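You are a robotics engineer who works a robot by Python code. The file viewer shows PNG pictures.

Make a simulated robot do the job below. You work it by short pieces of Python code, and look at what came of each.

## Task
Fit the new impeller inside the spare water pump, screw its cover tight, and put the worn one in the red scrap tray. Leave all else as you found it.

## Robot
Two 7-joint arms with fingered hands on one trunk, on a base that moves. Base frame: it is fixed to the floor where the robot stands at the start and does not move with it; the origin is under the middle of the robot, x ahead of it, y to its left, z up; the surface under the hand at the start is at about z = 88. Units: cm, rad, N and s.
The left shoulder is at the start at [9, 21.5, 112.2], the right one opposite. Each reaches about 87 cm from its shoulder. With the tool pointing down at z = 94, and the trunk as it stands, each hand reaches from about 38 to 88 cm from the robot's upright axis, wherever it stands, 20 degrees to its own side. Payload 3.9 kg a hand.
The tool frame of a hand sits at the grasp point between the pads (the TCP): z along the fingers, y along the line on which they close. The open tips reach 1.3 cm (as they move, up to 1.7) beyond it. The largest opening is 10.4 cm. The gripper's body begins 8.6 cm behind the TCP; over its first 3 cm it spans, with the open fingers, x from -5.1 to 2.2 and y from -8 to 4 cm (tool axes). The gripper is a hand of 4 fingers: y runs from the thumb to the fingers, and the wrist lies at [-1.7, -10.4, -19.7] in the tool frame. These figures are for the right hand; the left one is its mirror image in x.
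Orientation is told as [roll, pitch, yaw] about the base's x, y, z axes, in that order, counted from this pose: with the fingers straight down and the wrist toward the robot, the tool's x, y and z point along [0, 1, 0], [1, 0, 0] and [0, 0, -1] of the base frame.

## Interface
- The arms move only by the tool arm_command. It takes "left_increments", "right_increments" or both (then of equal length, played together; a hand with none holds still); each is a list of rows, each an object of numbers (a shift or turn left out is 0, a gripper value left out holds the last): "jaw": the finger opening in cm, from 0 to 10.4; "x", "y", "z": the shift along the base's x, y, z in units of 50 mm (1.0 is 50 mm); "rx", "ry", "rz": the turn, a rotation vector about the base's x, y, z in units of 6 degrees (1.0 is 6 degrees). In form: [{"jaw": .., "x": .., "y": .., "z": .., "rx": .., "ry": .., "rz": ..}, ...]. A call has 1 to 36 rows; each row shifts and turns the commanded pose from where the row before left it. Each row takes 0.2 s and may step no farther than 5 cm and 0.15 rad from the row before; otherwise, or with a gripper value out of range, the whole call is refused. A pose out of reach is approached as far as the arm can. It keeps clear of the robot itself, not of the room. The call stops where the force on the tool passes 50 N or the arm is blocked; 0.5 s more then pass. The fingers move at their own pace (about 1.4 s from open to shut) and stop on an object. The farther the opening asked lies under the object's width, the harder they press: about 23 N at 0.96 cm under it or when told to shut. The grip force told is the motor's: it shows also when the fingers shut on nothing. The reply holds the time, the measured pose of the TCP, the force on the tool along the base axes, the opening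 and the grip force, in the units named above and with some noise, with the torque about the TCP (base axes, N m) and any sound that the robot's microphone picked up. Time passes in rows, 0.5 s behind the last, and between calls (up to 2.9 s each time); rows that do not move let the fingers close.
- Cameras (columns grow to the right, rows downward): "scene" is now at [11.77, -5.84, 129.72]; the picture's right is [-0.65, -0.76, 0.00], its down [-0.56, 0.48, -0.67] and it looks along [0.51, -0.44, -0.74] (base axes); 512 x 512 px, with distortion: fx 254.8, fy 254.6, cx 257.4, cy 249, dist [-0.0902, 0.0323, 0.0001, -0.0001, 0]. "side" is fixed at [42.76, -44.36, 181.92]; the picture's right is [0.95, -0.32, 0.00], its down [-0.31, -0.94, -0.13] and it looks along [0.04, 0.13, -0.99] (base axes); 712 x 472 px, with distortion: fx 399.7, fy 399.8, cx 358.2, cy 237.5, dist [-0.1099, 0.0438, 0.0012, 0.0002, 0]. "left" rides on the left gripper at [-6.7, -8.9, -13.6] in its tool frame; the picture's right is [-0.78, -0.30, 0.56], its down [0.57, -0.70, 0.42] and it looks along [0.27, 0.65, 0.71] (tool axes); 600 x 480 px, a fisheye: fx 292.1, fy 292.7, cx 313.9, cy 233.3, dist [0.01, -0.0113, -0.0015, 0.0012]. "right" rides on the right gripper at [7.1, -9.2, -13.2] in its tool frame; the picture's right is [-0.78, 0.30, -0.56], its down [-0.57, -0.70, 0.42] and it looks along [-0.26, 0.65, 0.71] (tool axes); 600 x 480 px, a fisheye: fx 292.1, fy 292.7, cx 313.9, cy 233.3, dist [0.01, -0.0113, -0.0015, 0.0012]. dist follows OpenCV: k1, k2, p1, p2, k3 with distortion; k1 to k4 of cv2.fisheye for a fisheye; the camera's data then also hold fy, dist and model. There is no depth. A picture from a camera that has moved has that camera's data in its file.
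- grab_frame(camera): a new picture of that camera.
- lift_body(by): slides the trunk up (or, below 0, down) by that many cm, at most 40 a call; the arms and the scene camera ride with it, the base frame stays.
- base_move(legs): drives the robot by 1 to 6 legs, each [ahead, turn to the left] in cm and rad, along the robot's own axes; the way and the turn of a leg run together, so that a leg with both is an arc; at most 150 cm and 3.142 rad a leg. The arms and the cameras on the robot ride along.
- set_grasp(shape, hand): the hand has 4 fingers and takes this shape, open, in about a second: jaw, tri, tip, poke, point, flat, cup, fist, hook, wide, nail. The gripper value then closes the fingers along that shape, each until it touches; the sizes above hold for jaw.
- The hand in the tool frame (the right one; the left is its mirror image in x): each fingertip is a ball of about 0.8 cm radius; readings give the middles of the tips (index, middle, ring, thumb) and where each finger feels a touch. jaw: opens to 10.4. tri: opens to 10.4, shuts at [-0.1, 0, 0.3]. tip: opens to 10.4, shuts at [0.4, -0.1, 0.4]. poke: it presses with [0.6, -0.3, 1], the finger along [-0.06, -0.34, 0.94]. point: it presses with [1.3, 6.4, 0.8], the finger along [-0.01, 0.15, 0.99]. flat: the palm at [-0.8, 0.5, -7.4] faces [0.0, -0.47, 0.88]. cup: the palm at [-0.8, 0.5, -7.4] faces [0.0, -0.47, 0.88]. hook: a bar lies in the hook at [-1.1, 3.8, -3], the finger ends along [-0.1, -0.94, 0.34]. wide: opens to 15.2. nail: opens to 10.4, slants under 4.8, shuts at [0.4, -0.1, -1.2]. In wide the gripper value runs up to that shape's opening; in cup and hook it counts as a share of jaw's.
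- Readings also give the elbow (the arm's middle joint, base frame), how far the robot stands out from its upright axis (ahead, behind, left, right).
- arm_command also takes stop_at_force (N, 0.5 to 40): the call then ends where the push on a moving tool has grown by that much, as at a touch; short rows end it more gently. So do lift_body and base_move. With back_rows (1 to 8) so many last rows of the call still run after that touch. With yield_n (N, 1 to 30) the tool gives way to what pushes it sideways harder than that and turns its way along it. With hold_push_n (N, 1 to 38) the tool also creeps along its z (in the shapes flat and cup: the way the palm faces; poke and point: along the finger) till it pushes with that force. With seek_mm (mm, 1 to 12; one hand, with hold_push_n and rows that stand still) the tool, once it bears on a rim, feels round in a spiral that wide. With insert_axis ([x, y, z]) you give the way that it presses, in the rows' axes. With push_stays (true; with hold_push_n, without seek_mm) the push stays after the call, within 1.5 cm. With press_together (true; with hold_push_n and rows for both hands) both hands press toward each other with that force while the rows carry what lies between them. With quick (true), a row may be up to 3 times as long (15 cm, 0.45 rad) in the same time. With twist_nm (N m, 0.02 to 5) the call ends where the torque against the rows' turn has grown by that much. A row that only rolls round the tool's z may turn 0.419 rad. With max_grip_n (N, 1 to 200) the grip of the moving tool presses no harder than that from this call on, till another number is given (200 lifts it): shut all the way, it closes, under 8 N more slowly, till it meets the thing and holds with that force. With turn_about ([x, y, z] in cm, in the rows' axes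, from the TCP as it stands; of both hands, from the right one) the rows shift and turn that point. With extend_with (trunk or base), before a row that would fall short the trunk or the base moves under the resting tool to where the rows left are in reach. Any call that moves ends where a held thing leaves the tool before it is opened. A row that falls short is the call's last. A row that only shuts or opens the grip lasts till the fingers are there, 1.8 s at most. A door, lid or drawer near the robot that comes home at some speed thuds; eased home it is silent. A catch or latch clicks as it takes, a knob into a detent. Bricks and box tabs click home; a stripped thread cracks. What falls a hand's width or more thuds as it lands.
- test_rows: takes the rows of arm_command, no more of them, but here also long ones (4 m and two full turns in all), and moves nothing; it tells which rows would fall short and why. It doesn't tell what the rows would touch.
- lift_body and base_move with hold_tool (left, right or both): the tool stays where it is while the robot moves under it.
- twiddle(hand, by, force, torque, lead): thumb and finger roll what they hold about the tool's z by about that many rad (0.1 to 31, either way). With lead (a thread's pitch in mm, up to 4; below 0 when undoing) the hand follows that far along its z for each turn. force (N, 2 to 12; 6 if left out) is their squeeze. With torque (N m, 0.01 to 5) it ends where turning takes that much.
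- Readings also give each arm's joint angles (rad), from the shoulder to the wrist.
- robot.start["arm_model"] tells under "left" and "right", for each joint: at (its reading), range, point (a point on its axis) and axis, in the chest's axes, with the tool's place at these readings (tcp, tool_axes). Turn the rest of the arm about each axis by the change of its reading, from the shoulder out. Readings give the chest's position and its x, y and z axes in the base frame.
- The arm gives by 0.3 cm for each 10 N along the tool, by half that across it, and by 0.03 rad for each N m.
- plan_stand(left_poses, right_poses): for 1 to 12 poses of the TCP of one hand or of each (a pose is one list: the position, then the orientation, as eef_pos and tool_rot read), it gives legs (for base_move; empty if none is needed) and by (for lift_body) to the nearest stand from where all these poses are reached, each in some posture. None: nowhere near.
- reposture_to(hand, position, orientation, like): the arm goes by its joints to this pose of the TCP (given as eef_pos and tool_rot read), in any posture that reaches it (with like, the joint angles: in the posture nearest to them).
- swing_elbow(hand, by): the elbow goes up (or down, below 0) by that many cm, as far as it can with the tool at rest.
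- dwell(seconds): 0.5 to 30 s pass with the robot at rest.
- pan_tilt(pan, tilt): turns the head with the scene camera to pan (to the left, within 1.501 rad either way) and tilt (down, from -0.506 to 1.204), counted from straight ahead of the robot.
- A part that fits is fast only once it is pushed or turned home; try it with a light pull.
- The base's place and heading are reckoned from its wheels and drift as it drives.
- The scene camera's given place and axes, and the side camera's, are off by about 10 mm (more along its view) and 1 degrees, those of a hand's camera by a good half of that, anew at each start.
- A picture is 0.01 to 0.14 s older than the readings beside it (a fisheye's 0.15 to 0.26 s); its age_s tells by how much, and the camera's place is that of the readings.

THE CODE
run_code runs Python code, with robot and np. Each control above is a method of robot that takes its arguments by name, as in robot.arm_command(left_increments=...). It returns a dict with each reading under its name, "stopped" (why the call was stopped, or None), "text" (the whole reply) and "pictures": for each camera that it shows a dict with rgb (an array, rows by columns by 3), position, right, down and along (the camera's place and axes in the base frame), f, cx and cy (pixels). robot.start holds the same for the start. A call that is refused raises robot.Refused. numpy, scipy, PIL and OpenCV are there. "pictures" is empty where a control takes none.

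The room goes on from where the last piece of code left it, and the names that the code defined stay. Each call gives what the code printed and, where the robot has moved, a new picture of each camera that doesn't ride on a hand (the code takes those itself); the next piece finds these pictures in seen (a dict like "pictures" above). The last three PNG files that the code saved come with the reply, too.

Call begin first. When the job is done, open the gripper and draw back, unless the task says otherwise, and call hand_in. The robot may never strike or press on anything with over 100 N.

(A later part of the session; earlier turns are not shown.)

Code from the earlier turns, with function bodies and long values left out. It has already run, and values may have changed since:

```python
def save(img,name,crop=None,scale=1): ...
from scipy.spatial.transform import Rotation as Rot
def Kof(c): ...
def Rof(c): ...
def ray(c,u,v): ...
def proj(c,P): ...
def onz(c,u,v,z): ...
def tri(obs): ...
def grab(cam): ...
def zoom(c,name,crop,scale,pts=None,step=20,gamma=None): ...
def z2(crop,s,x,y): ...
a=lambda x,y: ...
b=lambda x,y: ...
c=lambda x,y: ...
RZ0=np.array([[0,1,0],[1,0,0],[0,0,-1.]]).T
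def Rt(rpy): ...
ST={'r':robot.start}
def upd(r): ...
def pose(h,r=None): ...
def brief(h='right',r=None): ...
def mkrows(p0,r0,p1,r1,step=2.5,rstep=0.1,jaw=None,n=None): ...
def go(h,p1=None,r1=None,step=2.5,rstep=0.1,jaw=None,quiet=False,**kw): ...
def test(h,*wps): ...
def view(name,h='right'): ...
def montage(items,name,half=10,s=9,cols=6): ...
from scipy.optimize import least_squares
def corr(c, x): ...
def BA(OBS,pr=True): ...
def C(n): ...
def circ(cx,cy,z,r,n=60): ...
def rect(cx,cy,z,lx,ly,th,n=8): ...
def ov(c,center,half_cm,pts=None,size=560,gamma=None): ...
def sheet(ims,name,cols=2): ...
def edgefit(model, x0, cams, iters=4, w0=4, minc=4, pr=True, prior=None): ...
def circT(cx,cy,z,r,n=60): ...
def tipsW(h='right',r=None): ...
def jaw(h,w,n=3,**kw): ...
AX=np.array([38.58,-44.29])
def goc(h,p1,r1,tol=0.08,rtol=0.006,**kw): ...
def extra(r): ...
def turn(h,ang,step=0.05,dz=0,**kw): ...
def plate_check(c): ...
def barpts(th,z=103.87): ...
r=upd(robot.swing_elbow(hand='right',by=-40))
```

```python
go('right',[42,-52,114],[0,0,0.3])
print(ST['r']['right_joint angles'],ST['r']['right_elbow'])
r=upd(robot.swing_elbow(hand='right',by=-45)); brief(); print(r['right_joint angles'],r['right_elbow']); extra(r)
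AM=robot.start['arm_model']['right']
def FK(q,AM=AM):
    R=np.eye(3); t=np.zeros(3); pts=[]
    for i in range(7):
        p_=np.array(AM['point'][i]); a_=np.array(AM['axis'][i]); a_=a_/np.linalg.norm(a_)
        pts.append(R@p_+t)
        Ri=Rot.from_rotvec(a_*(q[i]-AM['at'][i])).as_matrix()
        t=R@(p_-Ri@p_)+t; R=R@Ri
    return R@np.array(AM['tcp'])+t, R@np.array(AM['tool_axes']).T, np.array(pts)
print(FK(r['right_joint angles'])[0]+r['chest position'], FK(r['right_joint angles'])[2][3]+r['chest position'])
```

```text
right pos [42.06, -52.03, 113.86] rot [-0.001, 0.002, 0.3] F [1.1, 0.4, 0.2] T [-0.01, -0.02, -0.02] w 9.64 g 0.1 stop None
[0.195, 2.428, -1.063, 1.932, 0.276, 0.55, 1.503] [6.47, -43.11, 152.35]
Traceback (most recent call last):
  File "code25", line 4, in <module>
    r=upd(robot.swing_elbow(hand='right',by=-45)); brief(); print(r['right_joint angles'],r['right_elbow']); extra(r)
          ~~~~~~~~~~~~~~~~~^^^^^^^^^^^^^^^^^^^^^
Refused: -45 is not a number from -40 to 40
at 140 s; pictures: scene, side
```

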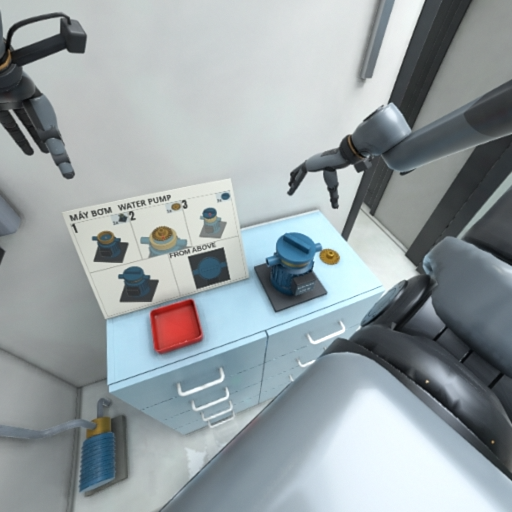

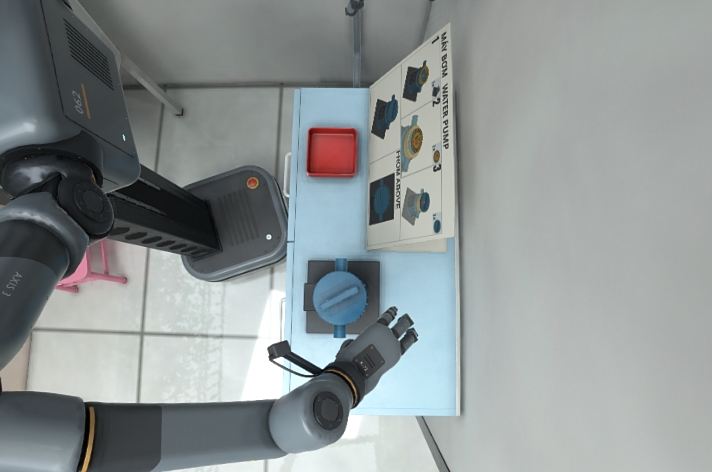

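```python
r=upd(robot.swing_elbow(hand='right',by=-35)); brief(); print(r['right_joint angles'],r['right_elbow']); extra(r)
AM=robot.start['arm_model']['right']
def FK(q,AM=AM):
    R=np.eye(3); t=np.zeros(3); pts=[]
    for i in range(7):
        p_=np.array(AM['point'][i]); a_=np.array(AM['axis'][i]); a_=a_/np.linalg.norm(a_)
        pts.append(R@p_+t)
        Ri=Rot.from_rotvec(a_*(q[i]-AM['at'][i])).as_matrix()
        t=R@(p_-Ri@p_)+t; R=R@Ri
    return R@np.array(AM['tcp'])+t, R@np.array(AM['tool_axes']).T, np.array(pts)
print(FK(r['right_joint angles'])[0]+r['chest position'], FK(r['right_joint angles'])[2][3]+r['chest position'])
LIM=np.array(AM['range'])
def IK(P,rpy,chest,q0,wm=0.3):
    Rg=Rt(rpy); mid=LIM.mean(1); half=(LIM[:,1]-LIM[:,0])/2
    def res(q):
        p_,R,_=FK(q); return np.r_[(p_+chest-P)*3,Rot.from_matrix(R@Rg.T).as_rotvec()*60,wm*((q-mid)/half)**4]
    s=least_squares(res,np.clip(q0,LIM[:,0]+1e-3,LIM[:,1]-1e-3),bounds=(LIM[:,0],LIM[:,1]),max_nfev=60)
    return s.x,np.linalg.norm(s.fun[:6]),np.min(np.minimum(s.x-LIM[:,0],LIM[:,1]-s.x))
for cz in (132,140,147):
    q=np.array([-0.377,0.463,0.482,2.368,0.737,-1.47,-0.056]); print('chest',cz)
    for yaw in (-2,-1.4,-0.8,0,0.8,1.6,2.4):
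        q,e,m=IK(np.array([*AX,105]),[0,0,yaw],np.array([0,0,cz]),q); print('  ',yaw,q,round(e,2),round(m,2),FK(q)[2][3]+[0,0,cz])
```

```text
right pos [42.06, -52.05, 113.83] rot [-0.001, 0.002, 0.299] F [0.6, -0.4, -0.4] T [0.0, 0.01, -0.02] w 9.64 g 0.0 stop None
[2.187, 2.414, -2.323, 1.693, -1.19, 0.99, 2.389] [-0.77, -48.76, 133.63]
   >> right hand out of reach, approached as far as the arm can: row 1
[ 41.93 -52.08 114.05] [ -0.87 -48.78 133.77]
chest 132
   -2 [ 0.37 -0.26  0.54  1.95 -1.12 -1.91  1.12] 0.0 0.1 [ 19.22 -15.46 106.32]
   -1.4 [ 0.09 -0.12  0.32  2.2  -0.73 -1.81  0.75] 0.0 0.2 [ 12.31 -19.58 103.54]
   -0.8 [-0.12  0.06  0.32  2.38 -0.19 -1.7   0.4 ] 0.0 0.14 [  6.2 -25.1 103.1]
   0 [-0.5   0.66  0.48  2.39  0.85 -1.34  0.09] 0.0 0.12 [ -4.29 -40.57 112.19]
   0.8 [-0.51  1.01  0.57  2.12  1.61 -1.33 -0.72] 0.0 0.39 [ -1.95 -47.2  119.71]
   1.6 [-0.31  1.48  0.24  1.81  2.13 -1.48 -1.51] 0.0 0.53 [  5.92 -51.24 129.87]
   2.4 [ 0.99  1.73 -1.26  1.76  2.27 -1.62 -2.23] 0.0 0.39 [ 15.   -49.87 138.29]
chest 140
   -2 [ 0.15 -0.19  0.39  1.86 -0.92 -1.86  1.37] 0.0 0.15 [ 13.97 -17.67 112.12]
   -1.4 [-0.15  0.01  0.17  2.1  -0.56 -1.68  1.04] 0.0 0.33 [  5.55 -23.04 110.99]
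   -0.8 [-0.36  0.21  0.17  2.27 -0.11 -1.43  0.66] 0.0 0.25 [ -1.14 -28.65 112.76]
   0 [-0.45  0.41  0.38  2.27  0.65 -1.28 -0.12] 0.0 0.25 [ -3.73 -34.36 115.68]
   0.8 [-0.47  0.92  0.39  2.03  1.48 -1.24 -0.83] 0.0 0.48 [ -1.97 -45.46 124.72]
   1.6 [-0.19  1.39 -0.01  1.74  2.02 -1.39 -1.6 ] 0.0 0.62 [  6.96 -50.81 134.5 ]
   2.4 [ 0.63  1.56 -1.    1.67  2.12 -1.56 -2.25] 0.0 0.45 [ 16.06 -50.15 140.68]
chest 147
   -2 [ 0.03 -0.11  0.29  1.74 -0.77 -1.78  1.57] 0.0 0.23 [ 10.74 -19.87 118.28]
   -1.4 [-0.25  0.12  0.07  1.97 -0.48 -1.55  1.26] 0.0 0.46 [  2.25 -25.81 118.53]
   -0.8 [-0.44  0.29  0.07  2.11 -0.14 -1.22  0.82] 0.0 0.41 [ -3.51 -30.22 120.96]
   0 [-0.52  0.51  0.23  2.12  0.63 -1.01 -0.07] 0.0 0.39 [ -5.53 -36.15 124.5 ]
   0.8 [-0.43  0.85  0.25  1.91  1.41 -1.15 -0.94] 0.0 0.61 [ -1.3  -44.2  129.66]
   1.6 [-0.09  1.28 -0.2   1.63  1.92 -1.33 -1.68] 0.0 0.68 [  8.26 -49.85 137.91]
   2.4 [ 0.54  1.4  -0.98  1.54  2.   -1.51 -2.29] 0.0 0.5 [ 17.27 -49.41 142.9 ]
at 145 s; pictures: scene, side
```

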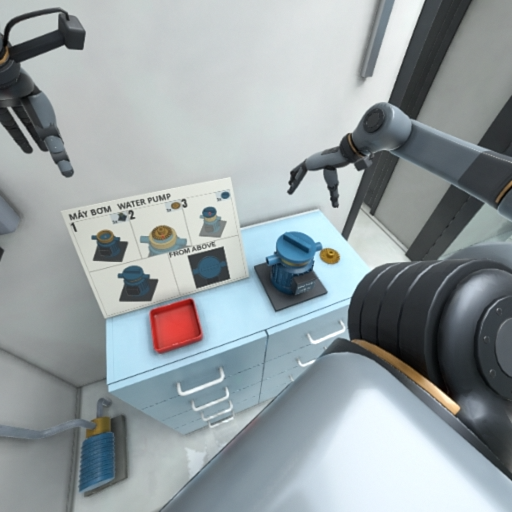

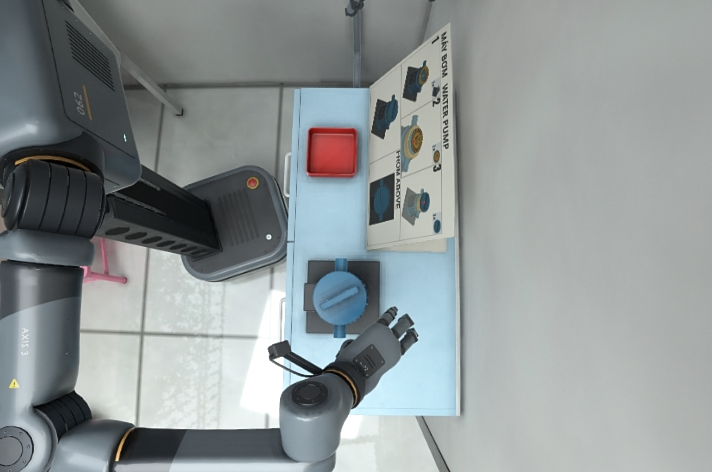

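```python
r=upd(robot.lift_body(by=9)); brief()
r=go('right',[36,-56,126],[0,0,0.3])
q0=np.array(r['right_joint angles']); ch=np.array(r['chest position']); print(q0,ch)
q1,e,m=IK(np.array([36,-56,126.]),[0,0,0.3],ch,np.array([-0.377,0.8,0.482,2.2,1.0,-1.47,-0.2])); print(q1,e,m)
for s in np.linspace(0,1,11):
    p_,R,pts=FK(q0+(q1-q0)*s); print(round(s,1),'tcp',p_+ch,'wrist',pts[5]+ch,'elbow',pts[3]+ch,'z',R[:,2])
```

```text
right pos [41.97, -52.15, 122.93] rot [-0.001, 0.002, 0.3] F [0.0, 0.1, -0.3] T [0.01, 0.0, -0.01] w 9.64 g 0.1 stop None
right pos [35.99, -55.85, 126.06] rot [-0.001, 0.0, 0.299] F [0.0, -0.2, 0.2] T [-0.02, -0.01, -0.01] w 9.64 g 0.0 stop None
[ 1.89  2.51 -2.08  1.7  -1.02  1.06  2.21] [  0.02  -0.08 141.25]
[-0.56  1.05  0.97  2.02  1.59 -1.47 -0.38] 0.00032282041969113577 0.49384457101399315
0.0 tcp [ 36.   -55.94 126.08] wrist [ 26.49 -60.59 145.73] elbow [ -5.03 -47.02 145.23] z [ 0. -0. -1.]
0.1 tcp [ 45.49 -54.39 136.55] wrist [ 30.86 -57.27 153.16] elbow [ -2.05 -47.78 149.91] z [ 0.33 -0.18 -0.93]
0.2 tcp [ 54.33 -48.67 144.87] wrist [ 36.07 -52.18 157.23] elbow [  2.08 -48.35 152.65] z [ 0.6  -0.23 -0.77]
0.3 tcp [ 60.99 -42.17 150.5 ] wrist [ 40.68 -46.94 158.44] elbow [  6.49 -48.9  153.21] z [ 0.78 -0.19 -0.6 ]
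0.4 tcp [ 65.27 -38.21 153.34] wrist [ 43.91 -42.91 157.84] elbow [ 10.32 -49.49 151.69] z [ 0.86 -0.18 -0.48]
0.5 tcp [ 67.53 -38.27 152.9 ] wrist [ 45.64 -41.04 156.31] elbow [ 12.84 -50.12 148.51] z [ 0.85 -0.22 -0.48]
0.6 tcp [ 67.55 -41.64 148.82] wrist [ 45.91 -41.76 154.29] elbow [ 13.54 -50.68 144.27] z [ 0.76 -0.27 -0.59]
0.7 tcp [ 64.53 -46.36 141.96] wrist [ 44.57 -44.96 151.86] elbow [ 12.15 -50.98 139.7 ] z [ 0.59 -0.27 -0.76]
0.8 tcp [ 57.94 -50.72 134.48] wrist [ 41.15 -49.99 149.17] elbow [  8.67 -50.81 135.54] z [ 0.37 -0.2  -0.91]
0.9 tcp [ 48.12 -53.99 128.69] wrist [ 35.16 -55.71 146.78] elbow [  3.42 -49.87 132.53] z [ 0.16 -0.09 -0.98]
1.0 tcp [ 36. -56. 126.] wrist [ 26.53 -60.69 145.66] elbow [ -3.06 -47.93 131.26] z [ 0.  0. -1.]
at 151 s; pictures: scene, side
```

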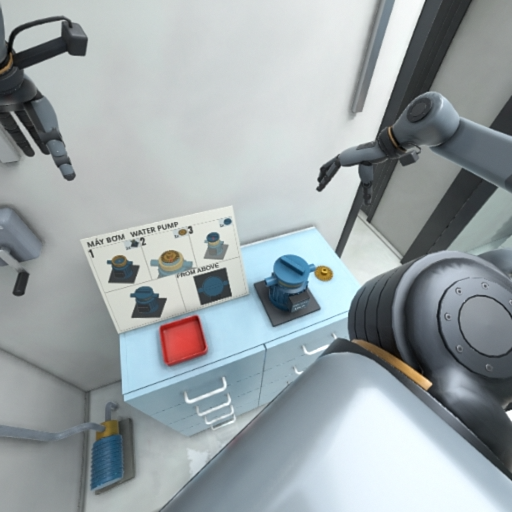

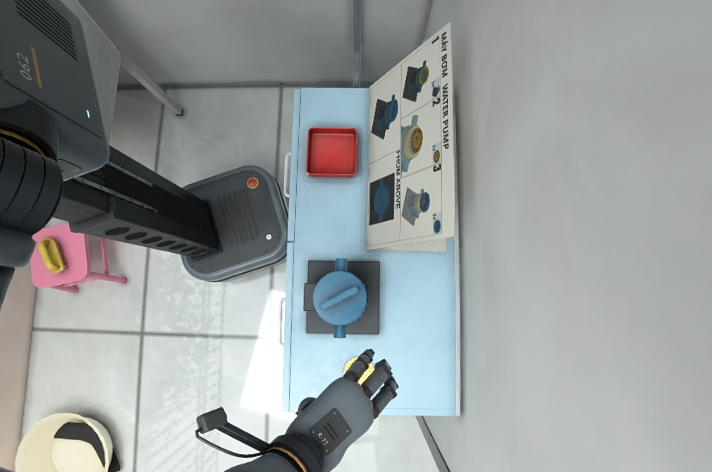

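```python
def jac(q):
    p_,R,_=FK(q); J=np.zeros((6,7))
    for i in range(7):
        d=np.zeros(7); d[i]=1e-5; p2,R2,_=FK(q+d); J[:,i]=np.r_[(p2-p_)/20,Rot.from_matrix(R2@R.T).as_rotvec()]/1e-5
    return J
def nullpath(q0,sgn,N=120,h=0.1):
    P0,R0_,_=FK(q0); q=q0.copy(); v0=None; out=[]
    for k in range(N):
        v=np.linalg.svd(jac(q))[2][-1]
        if v0 is None: v=v*np.sign(v[0])*sgn
        elif v@v0<0: v=-v
        v0=v; q=q+h*v
        for _ in range(2):
            p_,R,_=FK(q); q=q+np.linalg.pinv(jac(q))@np.r_[(P0-p_)/20,Rot.from_matrix(R0_@R.T).as_rotvec()]
        out.append(q.copy())
    return np.array(out)
NP=nullpath(q0,-1)
for q in NP[::5]: print(q,round(np.min(np.minimum(q-LIM[:,0],LIM[:,1]-q)),2),FK(q)[2][3]+ch)
```

```text
[ 1.82  2.5  -2.05  1.71 -0.97  1.03  2.19] 0.07 [ -5.01 -46.96 146.29]
[ 1.47  2.45 -1.89  1.75 -0.72  0.9   2.06] 0.12 [ -4.38 -46.33 151.04]
[ 1.13  2.44 -1.72  1.8  -0.46  0.8   1.91] 0.13 [ -3.06 -45.33 155.02]
[ 0.8   2.45 -1.54  1.84 -0.19  0.74  1.73] 0.11 [ -1.16 -44.01 158.47]
[ 0.5   2.5  -1.39  1.9   0.11  0.71  1.52] 0.06 [  1.37 -42.33 161.5 ]
[ 0.22  2.58 -1.25  1.94  0.42  0.73  1.31] -0.01 [  4.73 -40.24 164.07]
[-0.06  2.68 -1.13  1.98  0.73  0.81  1.1 ] -0.12 [  9.23 -37.6  165.91]
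[-0.34  2.82 -1.05  2.01  1.03  0.96  0.94] -0.26 [ 15.1  -34.39 166.33]
[-0.64  2.99 -1.02  2.01  1.3   1.18  0.84] -0.42 [ 21.81 -30.95 164.28]
[-0.94  3.15 -1.05  2.01  1.55  1.44  0.8 ] -0.58 [ 27.96 -28.06 159.35]
[-1.24  3.29 -1.13  1.99  1.79  1.71  0.82] -0.72 [ 32.15 -26.37 152.19]
[-1.55  3.38 -1.24  1.97  2.05  1.95  0.91] -0.82 [ 33.68 -26.13 144.17]
[-1.84  3.43 -1.36  1.93  2.34  2.14  1.06] -0.86 [ 32.69 -27.18 136.76]
[-2.11  3.43 -1.48  1.88  2.67  2.25  1.27] -0.95 [ 29.94 -29.06 130.92]
[-2.34  3.39 -1.6   1.82  3.01  2.29  1.51] -1.19 [ 26.2  -31.37 126.77]
[-2.56  3.34 -1.72  1.76  3.36  2.25  1.74] -1.41 [ 21.77 -33.94 124.09]
[-2.79  3.25 -1.85  1.7   3.7   2.16  1.96] -1.64 [ 16.68 -36.76 122.81]
[-3.03  3.14 -1.98  1.66  4.02  2.01  2.14] -1.88 [ 10.99 -39.76 123.23]
[-3.29  2.99 -2.1   1.64  4.32  1.81  2.27] -2.13 [  5.18 -42.68 125.73]
[-3.57  2.84 -2.18  1.64  4.61  1.57  2.33] -2.42 [  0.12 -45.09 130.35]
[-3.88  2.68 -2.19  1.66  4.88  1.34  2.32] -2.73 [ -3.33 -46.59 136.37]
[-4.22  2.56 -2.13  1.68  5.14  1.14  2.26] -3.07 [ -4.86 -47.08 142.53]
[-4.57  2.48 -2.    1.72  5.39  0.98  2.15] -3.42 [ -4.9  -46.8  147.91]
[-4.92  2.44 -1.84  1.76  5.65  0.86  2.02] -3.77 [ -4.03 -46.05 152.38]
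at 151 s; pictures: none, as the robot has not moved
```

```python
WP=[]; q=q0.copy()
for s in np.linspace(0,1,9)[1:]:
    ql=q0+(q1-q0)*s; Pt=np.array([36,-56,126.])+np.array([0,0,6])*np.sin(np.pi*s)
    def res(q): return np.r_[(FK(q)[0]+ch-Pt)*0.3,q-ql]
    q=least_squares(res,np.clip(q,LIM[:,0]+.09,LIM[:,1]-.09),bounds=(LIM[:,0]+.08,LIM[:,1]-.08)).x
    p_,R,pts=FK(q); rpy=Rot.from_matrix(R@RZ0.T).as_euler('xyz'); WP.append((p_+ch,rpy,q.copy()))
    print(q,'tcp',p_+ch,rpy,'wrist',pts[5]+ch,'elbow',pts[3]+ch)
```

```text
[ 1.44  2.49 -1.82  1.79 -0.72  0.9   1.9 ] tcp [ 36.1  -56.03 128.28] [-0.15 -0.01  0.45] wrist [ 26.   -59.58 147.87] elbow [ -5.27 -45.67 151.48]
[ 1.04  2.49 -1.56  1.82 -0.45  0.87  1.62] tcp [ 36.31 -56.07 130.11] [-0.22  0.04  0.59] wrist [ 26.8  -59.32 150.04] elbow [ -3.51 -44.13 156.64]
[ 0.75  2.49 -1.38  1.78 -0.22  0.94  1.36] tcp [ 36.59 -56.13 131.22] [-0.22  0.06  0.74] wrist [ 27.99 -60.4  151.38] elbow [ -0.9  -43.16 159.66]
[ 0.53  2.49 -1.28  1.73 -0.02  1.03  1.13] tcp [ 36.86 -56.2  131.47] [-0.21  0.04  0.87] wrist [ 28.67 -61.99 151.41] elbow [  1.54 -42.62 161.26]
[ 0.35  2.49 -1.22  1.72  0.18  1.09  0.91] tcp [ 37.12 -56.26 130.77] [-0.23 -0.02  0.96] wrist [ 28.62 -63.59 150.06] elbow [  3.75 -42.33 162.1 ]
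[ 0.19  2.49 -1.21  1.74  0.41  1.13  0.68] tcp [ 37.38 -56.35 129.17] [-0.27 -0.11  1.  ] wrist [ 27.62 -64.89 147.34] elbow [  5.71 -42.21 162.47]
[ 0.06  2.49 -1.22  1.83  0.7   1.12  0.42] tcp [ 37.68 -56.47 126.84] [-0.35 -0.22  0.96] wrist [ 25.17 -65.32 143.08] elbow [  7.29 -42.2  162.52]
[-0.    2.49 -1.25  2.06  1.21  1.06  0.09] tcp [ 38.14 -56.7  123.94] [-0.45 -0.42  0.71] wrist [ 20.65 -62.51 136.54] elbow [  7.99 -42.24 162.46]
at 151 s; pictures: none, as the robot has not moved
```

```python
NV=np.array([0.945,-0.326,0]); N=8
def path_res(x):
    Q=np.vstack([q0,x.reshape(-1,7),q1]); out=list((np.diff(Q,axis=0)*2).ravel())+list((np.diff(Q,2,axis=0)*2).ravel())
    for q in Q[1:-1]:
        p_,R,pts=FK(q); p_=p_+ch
        out+=[0.3*max(0,p_@NV-56),0.3*max(0,126-p_[2]),0.3*max(0,p_[1]+42),0.3*max(0,-66-p_[1]),0.3*max(0,p_[2]-150)]
    return np.array(out)
x0=np.array([q0+(q1-q0)*s for s in np.linspace(0,1,N+1)[1:-1]])
lo=np.tile(LIM[:,0]+.08,N-1); hi=np.tile(LIM[:,1]-.08,N-1)
s_=least_squares(path_res,np.clip(x0.ravel(),lo+1e-3,hi-1e-3),bounds=(lo,hi),max_nfev=40)
Q=np.vstack([s_.x.reshape(-1,7),q1]); WP=[]
for q in Q:
    p_,R,pts=FK(q); rpy=Rot.from_matrix(R@RZ0.T).as_euler('xyz'); WP.append((p_+ch,rpy,q.copy()))
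    print(q,'tcp',p_+ch,round((p_+ch)@NV),rpy,'wrist',pts[5]+ch,'elbow',pts[3]+ch)
```

```text
[ 1.49  2.49 -1.87  1.98 -0.61  0.66  1.89] tcp [ 41.14 -49.15 128.68] 55 [-0.16 -0.21  0.46] wrist [ 27.72 -54.14 145.81] elbow [ -5.35 -45.84 150.83]
[ 1.09  2.49 -1.65  2.23 -0.21  0.24  1.57] tcp [ 43.65 -45.79 127.96] 56 [-0.28 -0.26  0.42] wrist [ 28.34 -48.44 143.99] elbow [ -3.97 -44.37 155.85]
[ 0.74  2.49 -1.38  2.4   0.2  -0.19  1.24] tcp [ 43.57 -47.98 125.59] 57 [-0.47 -0.13  0.27] wrist [ 29.41 -44.23 142.43] elbow [ -0.88 -43.15 159.68]
[ 0.44  2.47 -1.03  2.43  0.59 -0.64  0.91] tcp [ 41.66 -53.5  125.65] 57 [-0.76  0.13  0.08] wrist [ 32.3  -41.83 142.21] elbow [  3.23 -42.53 161.81]
[ 0.2   2.3  -0.56  2.43  0.92 -1.01  0.58] tcp [ 43.11 -49.07 125.56] 57 [-0.88  0.37  0.1 ] wrist [ 36.94 -35.6  142.26] elbow [  7.8  -44.9  159.65]
[-0.04  1.97 -0.04  2.37  1.18 -1.26  0.26] tcp [ 45.31 -41.91 125.6 ] 56 [-0.67  0.47  0.32] wrist [ 40.1  -32.23 145.03] elbow [  9.99 -49.12 152.2 ]
[-0.31  1.52  0.46  2.22  1.4  -1.4  -0.06] tcp [ 44.59 -43.1  125.99] 56 [-0.27  0.32  0.48] wrist [ 39.54 -41.63 147.69] elbow [  6.32 -51.4  140.9 ]
[-0.56  1.05  0.97  2.02  1.59 -1.47 -0.38] tcp [ 36. -56. 126.] 52 [ 0.  -0.   0.3] wrist [ 26.53 -60.69 145.66] elbow [ -3.06 -47.93 131.26]
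at 151 s; pictures: none, as the robot has not moved
```

```python
for P_,rpy,q in WP:
    r=upd(robot.reposture_to(hand='right',position=[float(v) for v in P_],orientation=[float(v) for v in rpy],like=[float(v) for v in q]))
    brief(); print('   ',r['right_joint angles']); extra(r)
    if r['stopped'] or np.abs(np.array(r['right_joint angles'])-q).max()>0.5: break
```

```text
right pos [41.18, -49.05, 128.78] rot [-0.159, -0.2, 0.46] F [0.4, 0.0, 0.3] T [0.02, 0.02, -0.01] w 9.64 g 0.1 stop None
    [1.421, 2.482, -1.829, 1.986, -0.56, 0.646, 1.859]
right pos [43.78, -45.88, 127.93] rot [-0.282, -0.263, 0.42] F [0.0, 0.7, -0.2] T [-0.02, 0.04, -0.01] w 9.64 g 0.1 stop None
    [1.068, 2.491, -1.637, 2.246, -0.136, 0.232, 1.503]
right pos [43.6, -48.0, 125.59] rot [-0.466, -0.129, 0.265] F [0.1, -0.6, -0.4] T [-0.02, -0.01, 0.0] w 9.64 g 0.1 stop None
    [0.737, 2.489, -1.372, 2.393, 0.188, -0.183, 1.257]
right pos [41.57, -53.49, 125.67] rot [-0.769, 0.132, 0.083] F [-1.1, -0.1, -0.7] T [-0.01, -0.01, -0.01] w 9.64 g 0.1 stop None
    [0.442, 2.471, -1.025, 2.433, 0.593, -0.641, 0.899]
right pos [43.14, -49.11, 125.58] rot [-0.876, 0.363, 0.102] F [0.2, -0.6, -0.2] T [-0.03, 0.01, 0.0] w 9.64 g 0.0 stop None
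    [0.213, 2.304, -0.572, 2.436, 0.916, -1.011, 0.579]
right pos [45.24, -42.05, 125.63] rot [-0.662, 0.467, 0.322] F [-0.6, 0.0, 0.3] T [-0.01, 0.01, 0.02] w 9.64 g 0.0 stop None
    [0.028, 2.033, -0.119, 2.368, 1.218, -1.208, 0.272]
right pos [44.57, -43.18, 126.05] rot [-0.269, 0.319, 0.478] F [0.5, -0.2, -0.5] T [-0.05, 0.04, -0.02] w 9.64 g 0.1 stop None
    [-0.286, 1.508, 0.459, 2.215, 1.405, -1.422, -0.065]
right pos [36.02, -56.04, 125.95] rot [0.0, -0.005, 0.299] F [0.4, -1.3, -0.8] T [-0.01, 0.0, -0.02] w 9.64 g 0.1 stop None
    [-0.534, 1.031, 0.969, 2.019, 1.576, -1.494, -0.38]
at 164 s; pictures: scene, side
```

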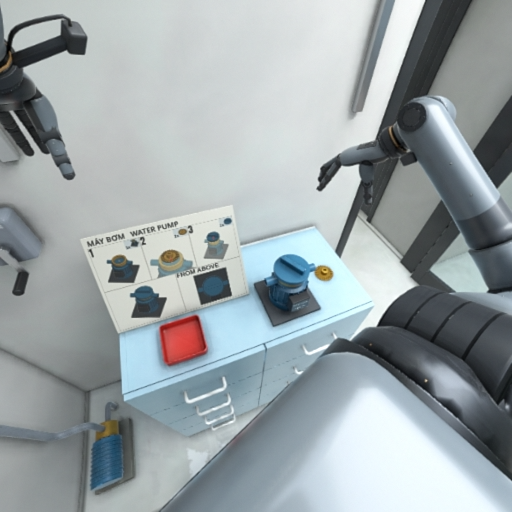

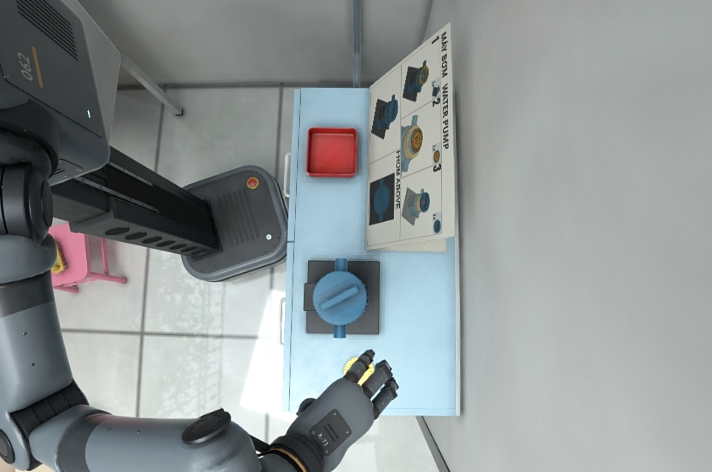

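```python
go('right',[38.6,-48,112],[0,0,0.0],jaw=5)
print(ST['r']['right_joint angles'])
test('right',([*AX,111],[0,0,-1.4]),([*AX,105.3],[0,0,-1.4]),([*AX,105.3],[0,0,0]),([*AX,105.3],[0,0,1.8]))
goc('right',[*AX,110],[0,0,-1.38]); print(ST['r']['right_joint angles'],ST['r']['right_elbow'])
view('w3')
xc=edgefit(lambda x,i:circT(*x,5.23),[38.57,-44.32,103.8],[C(n) for n in ['w1','w2','w3']],w0=4,iters=5)
sheet([ov(C(n),[*AX,104],7,barpts(-1.37,xc[2])) for n in ['w3','w2']],'a.png')
```

```text
right pos [38.66, -47.95, 111.96] rot [-0.002, 0.006, 0.002] F [0.2, -0.6, -0.2] T [-0.02, -0.03, -0.05] w 5.01 g 0.2 stop None
[-0.606, 0.827, 0.499, 2.271, 0.969, -1.147, 0.079]
every row is in reach
right fingertips at the last pose, as now bent (base frame): [[36.8, -41.3, 105.0], [38.8, -40.8, 105.0], [40.9, -40.4, 105.3], [39.3, -47.6, 105.1]]
right pos [38.54, -44.27, 110.03] rot [-0.001, 0.003, -1.383] F [-0.3, -0.5, -0.5] T [-0.03, -0.01, -0.01] w 5.02 g 0.1 stop None
[-0.232, 0.552, -0.003, 2.25, -0.103, -1.916, 1.435] [3.11, -37.64, 116.66]
fit [38.524, -44.383, 103.675] med 0.27 n 122
at 173 s; pictures: scene, side, a.png
```

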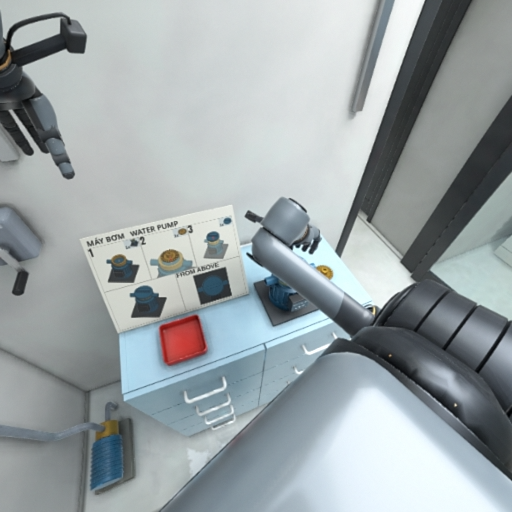

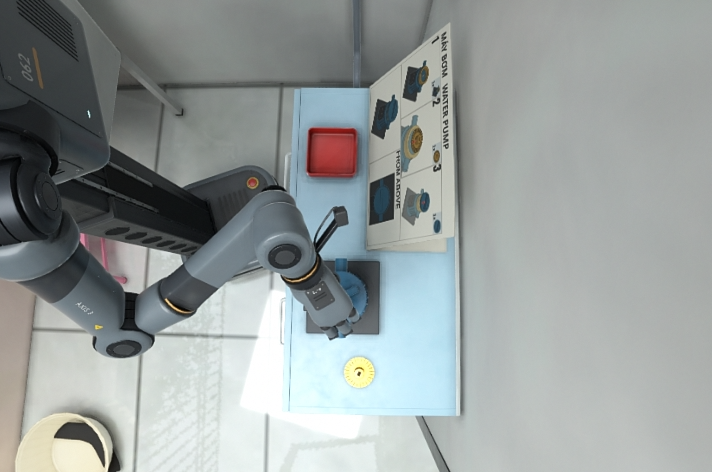

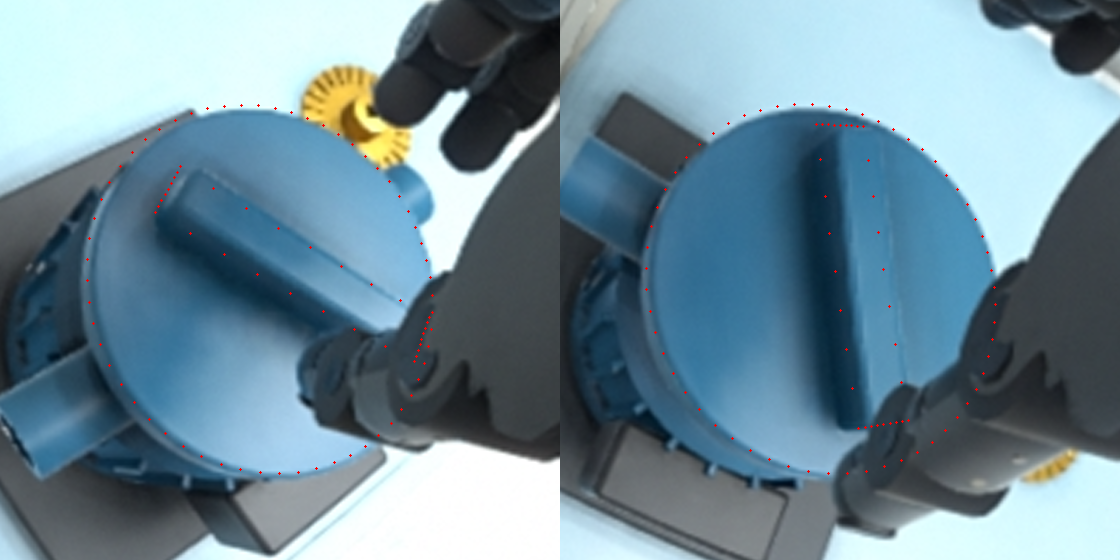

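```python
AX=np.array([38.55,-44.34])
sheet([ov(C(n),[*AX,104],7,np.vstack([circ(*AX,103.7,5.23),rect(*AX,103.7+1.8,1.4,8,-1.43)])) for n in ['w3','w2']],'a.png')
goc('right',[*AX,106.5],[0,0,-1.43],jaw=3.5)
r=go('right',[*AX,104.6],[0,0,-1.43],step=0.15,stop_at_force=2.5); print(r.get('right_touch'))
upd(robot.arm_command(right_increments=[{'z':0.03},{}])); brief()
r=jaw('right',0,n=6); print(r['right_mean force'])
c_=view('t7'); save(c_['rgb'],'r.png',None,1.5)
```

```text
right pos [38.51, -44.42, 106.46] rot [0.004, -0.003, -1.432] F [0.1, 0.3, -0.2] T [0.04, 0.03, 0.03] w 3.6 g 0.0 stop None
right pos [38.51, -44.28, 105.09] rot [0.001, 0.001, -1.43] F [-0.1, -0.2, 0.4] T [0.02, -0.04, 0.02] w 3.64 g 0.1 stop stopped in row 12 (right hand): the force on the tool changed by as much as was asked; the commanded pose now lies on the row's line, as far along as the tool got
[None, None, None, [0.47, -2.97, 1.39]]
right pos [38.69, -44.22, 105.28] rot [0.001, 0.001, -1.43] F [0.7, 0.2, -0.4] T [-0.01, -0.02, 0.02] w 3.64 g 0.1 stop None
right pos [38.7, -44.25, 105.26] rot [-0.001, -0.001, -1.428] F [-0.4, -2.7, -0.3] T [-0.03, 0.0, 0.1] w 0.86 g 23.2 stop None
  tips [[0.9, 1.08, 0.45], [-1.05, 1.17, 0.35], [-3.1, 1.22, -0.02], [-0.04, -1.31, 0.16]] touch [[0.78, 0.75, 0.37], [-1.08, 0.73, 0.38], [-3.1, 0.64, -0.07], [0.03, -0.67, 0.2]]
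[0.17, -1.1, 0.11]
at 183 s; pictures: scene, side, a.png, r.png
```

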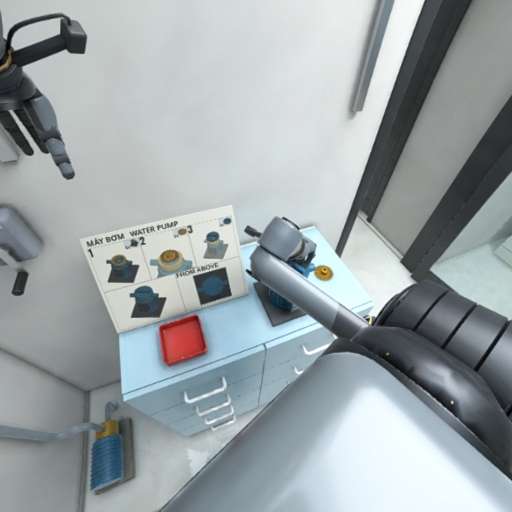

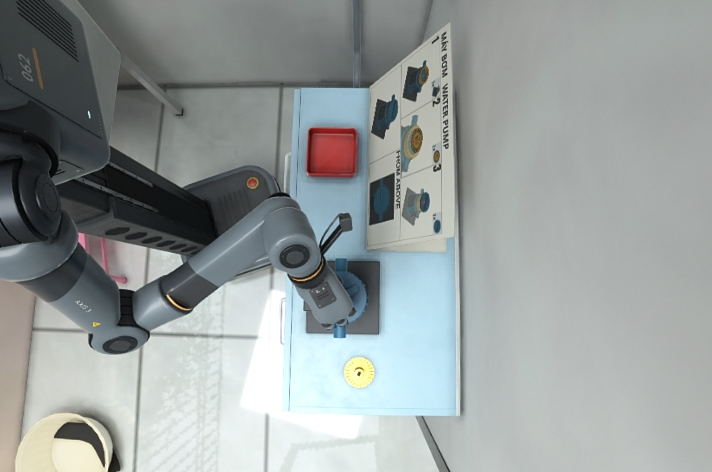

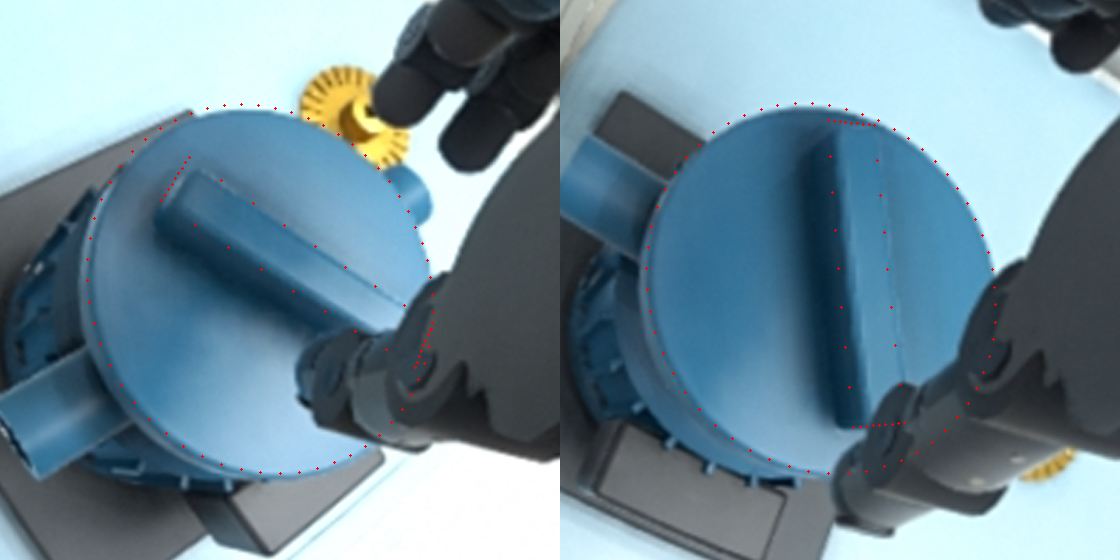

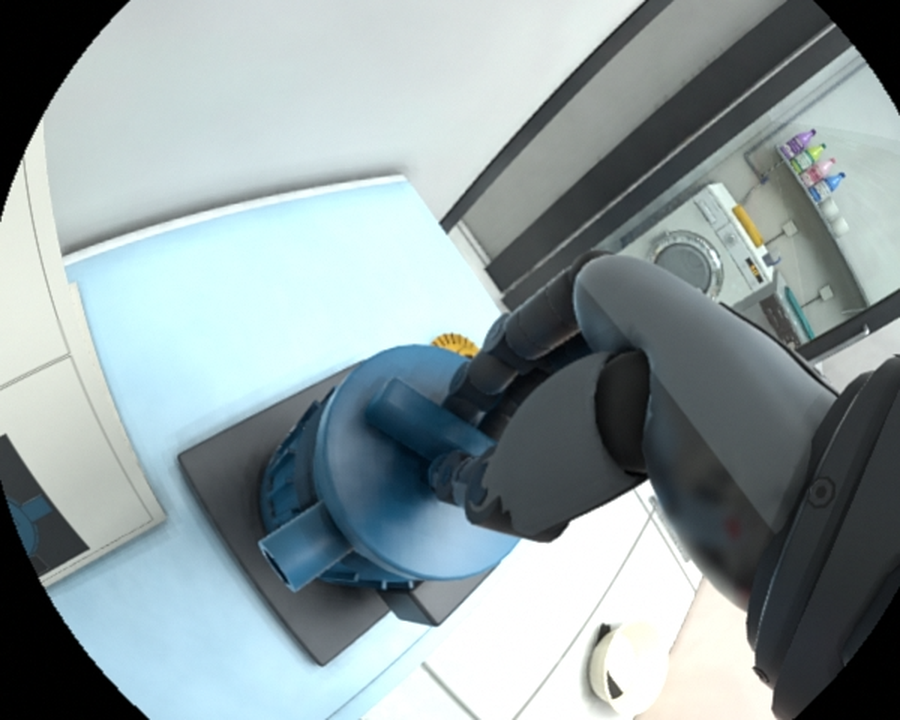

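```python
def still(h='right',n=3,**kw):
    r=upd(robot.arm_command(**{h+'_increments':[{}]*n},**kw)); return r
def nud(h,dx=0,dy=0,dz=0,n=3,**kw):
    r=upd(robot.arm_command(**{h+'_increments':[{'x':dx/5,'y':dy/5,'z':dz/5}]+[{}]*n},**kw)); 
    print(r[h+'_eef_pos'],r[h+'_tool_rot'],'mF',r.get(h+'_mean force'),'T',r[h+'_wrist_torque'],'w',r[h+'_width'],'g',r[h+'_grip_force']); extra(r); return r
for i in range(3): r=nud('right',dz=0.1)
print(r['right_touch'])
for i in range(6):
    r=upd(robot.arm_command(right_increments=[{'rz':np.degrees(0.05)/6,'z':0.0008}]*5+[{}]*3,twist_nm=0.5))
    print(r['right_eef_pos'],r['right_tool_rot'],'mF',r.get('right_mean force'),'T',r['right_wrist_torque'],r['right_touch']); extra(r)
    if r['stopped']: break
```

```text
[38.7, -44.25, 105.27] [-0.001, -0.001, -1.428] mF [-0.23, -2.77, -1.88] T [-0.05, -0.01, 0.08] w 0.85 g 23.3
[38.7, -44.25, 105.27] [-0.001, -0.001, -1.428] mF [-0.17, -2.62, -1.62] T [-0.04, -0.03, 0.07] w 0.85 g 22.8
[38.7, -44.25, 105.29] [-0.001, 0.001, -1.428] mF [-0.2, -2.83, -4.02] T [-0.04, 0.0, 0.06] w 0.85 g 22.5
[[0.69, 0.74, 0.42], [-1.08, 0.63, 0.35], [-3.15, 0.71, 0.14], [-0.04, -0.7, 0.09]]
[38.39, -44.39, 105.35] [-0.005, 0.002, -1.185] mF [-1.02, -2.49, -5.21] T [-0.07, -0.01, -0.07] [[0.8, 0.81, 0.38], [-1.01, 0.46, 0.33], [-2.92, 0.31, -0.08], [0.12, -0.79, 0.21]]
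[38.49, -44.27, 105.46] [-0.006, -0.001, -0.935] mF [-0.86, -1.43, -5.74] T [-0.05, 0.01, -0.11] [[0.79, 0.7, 0.34], [-1.14, 0.52, 0.4], [-3.0, 0.31, 0.03], [-0.01, -0.83, 0.22]]
[38.5, -44.27, 105.47] [-0.008, 0.004, -0.688] mF [1.83, -1.01, -5.9] T [-0.04, -0.04, -0.09] [[0.77, 0.67, 0.43], [-1.09, 0.54, 0.38], [-2.96, 0.44, 0.13], [-0.03, -0.81, 0.26]]
[38.52, -44.25, 105.48] [-0.003, 0.0, -0.433] mF [2.26, -1.47, -5.98] T [-0.04, -0.02, -0.08] [[0.81, 0.76, 0.43], [-1.15, 0.46, 0.36], [-2.97, 0.4, -0.04], [-0.06, -0.77, 0.22]]
[38.53, -44.23, 105.5] [-0.004, 0.001, -0.183] mF [2.71, -1.79, -6.05] T [-0.06, -0.03, -0.09] [[0.79, 0.67, 0.35], [-1.1, 0.56, 0.42], [-3.02, 0.4, 0.0], [0.03, -0.82, 0.17]]
[38.54, -44.22, 105.51] [-0.005, 0.002, 0.061] mF [1.02, 0.21, -5.76] T [-0.01, -0.05, -0.07] [[0.83, 0.7, 0.4], [-1.17, 0.46, 0.31], [-2.96, 0.3, 0.09], [-0.03, -0.81, 0.27]]
at 196 s; pictures: scene, side
```

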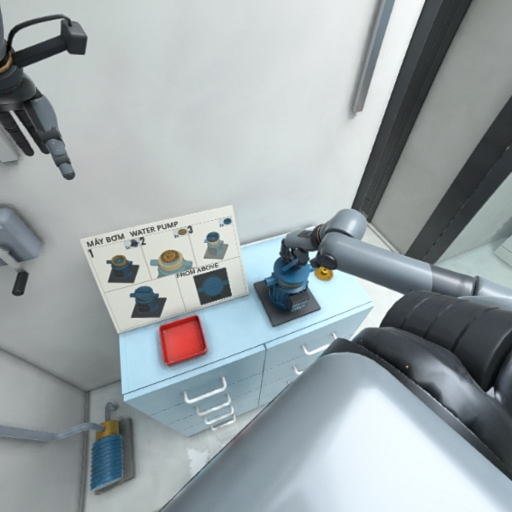

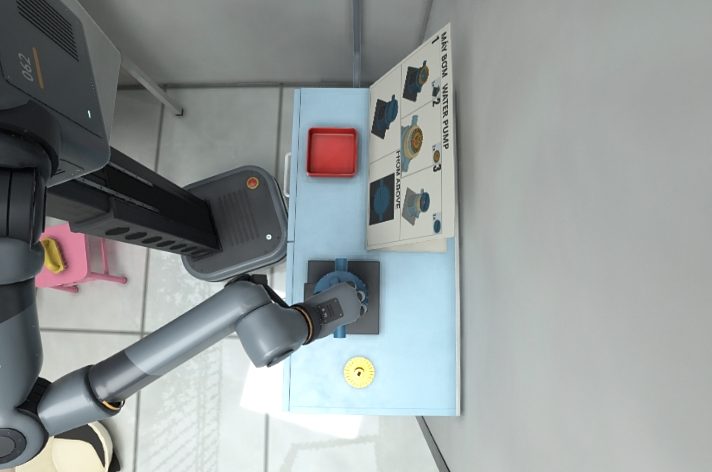

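```python
r=nud('right',dz=0.12); print(r['right_touch'])
r=nud('right',dz=0.12); print(r['right_touch'])
```

```text
[38.56, -44.22, 105.35] [-0.005, 0.002, 0.061] mF [2.42, -0.48, -7.9] T [-0.01, -0.01, -0.04] w 0.78 g 22.9
[[0.72, 0.66, 0.39], [-1.1, 0.5, 0.36], [-2.96, 0.32, 0.09], [-0.04, -0.81, 0.23]]
[38.57, -44.23, 105.36] [-0.005, 0.004, 0.061] mF [1.52, 0.91, -9.74] T [0.01, -0.02, -0.07] w 0.78 g 23.0
[[0.79, 0.75, 0.38], [-1.07, 0.53, 0.41], [-2.96, 0.28, 0.07], [0.01, -0.72, 0.21]]
at 198 s; pictures: scene, side
```

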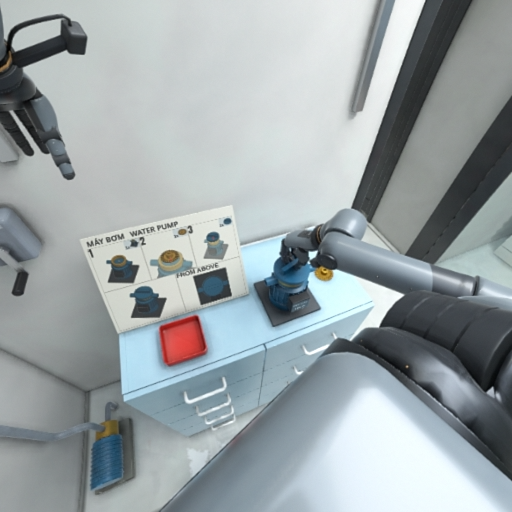

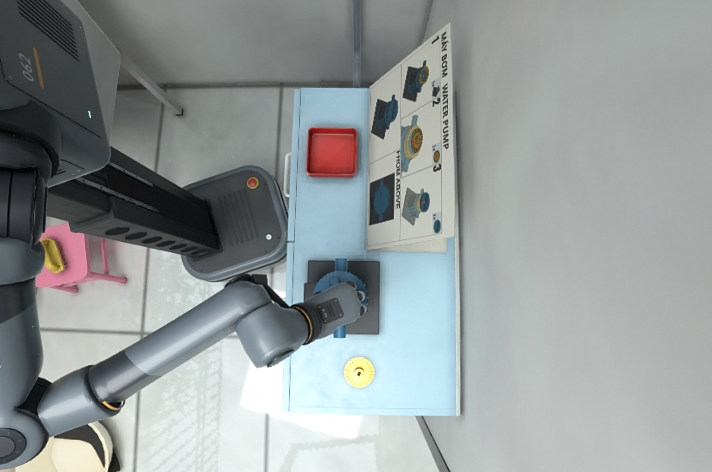

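```python
r=nud('right',dz=-0.2)
def unscrew(n,dz=0.0006):
    for i in range(n):
        r=upd(robot.arm_command(right_increments=[{'rz':np.degrees(0.05)/6,'z':dz}]*5+[{}]*3,twist_nm=0.5))
        print(r['right_eef_pos'],r['right_tool_rot'],'mF',r.get('right_mean force'),'T',r['right_wrist_torque'],r['right_touch']); extra(r)
        if r['stopped'] or r['right_mean force'][2]>-3: break
    return r
r=unscrew(7); print(r['right_joint angles'])
```

```text
[38.56, -44.22, 105.34] [-0.005, 0.002, 0.061] mF [1.54, -0.08, -7.11] T [-0.01, -0.04, -0.05] w 0.78 g 22.8
[38.57, -44.2, 105.35] [-0.002, -0.002, 0.314] mF [0.37, 0.95, -6.29] T [0.01, -0.02, -0.05] [[0.91, 0.73, 0.44], [-1.0, 0.44, 0.39], [-2.96, 0.35, -0.06], [0.02, -0.82, 0.17]]
[38.57, -44.26, 105.46] [-0.006, -0.008, 0.565] mF [1.49, 0.27, -5.68] T [0.01, 0.02, -0.06] [[0.75, 0.75, 0.44], [-1.1, 0.46, 0.34], [-2.99, 0.33, -0.03], [0.04, -0.81, 0.3]]
[38.56, -44.25, 105.47] [-0.004, -0.003, 0.816] mF [1.63, 1.23, -4.39] T [0.0, 0.01, -0.05] [[0.79, 0.67, 0.33], [-1.17, 0.51, 0.39], [-3.03, 0.26, 0.02], [-0.01, -0.7, 0.27]]
[38.55, -44.24, 105.49] [-0.001, -0.007, 1.059] mF [1.88, 1.78, -5.35] T [-0.02, -0.03, -0.02] [[0.8, 0.78, 0.42], [-1.1, 0.5, 0.47], [-3.01, 0.27, 0.01], [0.01, -0.74, 0.3]]
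[38.52, -44.23, 105.49] [-0.005, -0.006, 1.314] mF [2.28, 1.65, -3.72] T [0.03, -0.01, -0.05] [[0.79, 0.68, 0.39], [-1.11, 0.47, 0.39], [-2.94, 0.33, 0.08], [-0.06, -0.76, 0.24]]
[38.57, -44.14, 105.45] [-0.005, -0.001, 1.564] mF [1.69, 1.54, -2.95] T [0.0, 0.0, -0.08] [[0.79, 0.69, 0.4], [-1.11, 0.49, 0.43], [-3.06, 0.26, 0.08], [-0.1, -0.84, 0.15]]
[-0.227, 1.288, 0.066, 1.763, 1.925, -1.422, -1.548]
at 209 s; pictures: scene, side
```

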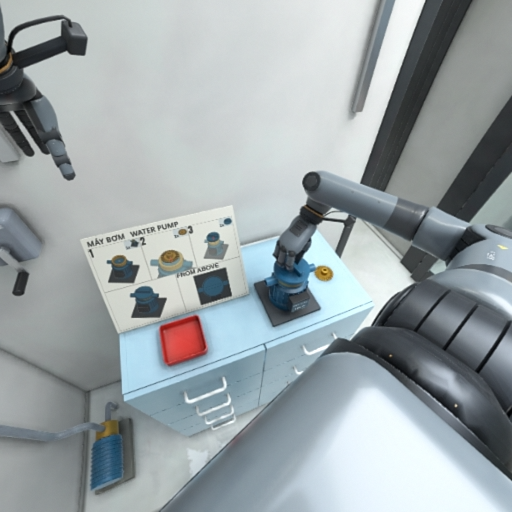

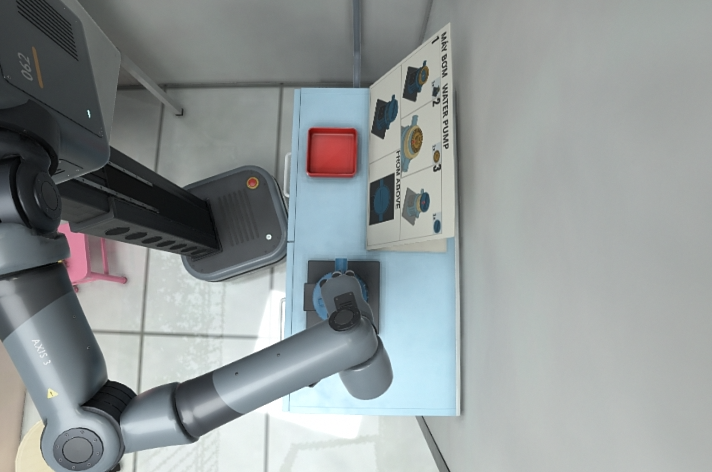

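```python
for i in range(3):
    r=nud('right',dz=0.12)
    if r['right_mean force'][2]<-6: break
```

```text
[38.58, -44.14, 105.47] [-0.003, 0.001, 1.562] mF [1.33, 0.99, -6.62] T [0.0, -0.01, -0.07] w 0.78 g 23.0
at 210 s; pictures: scene, side
```

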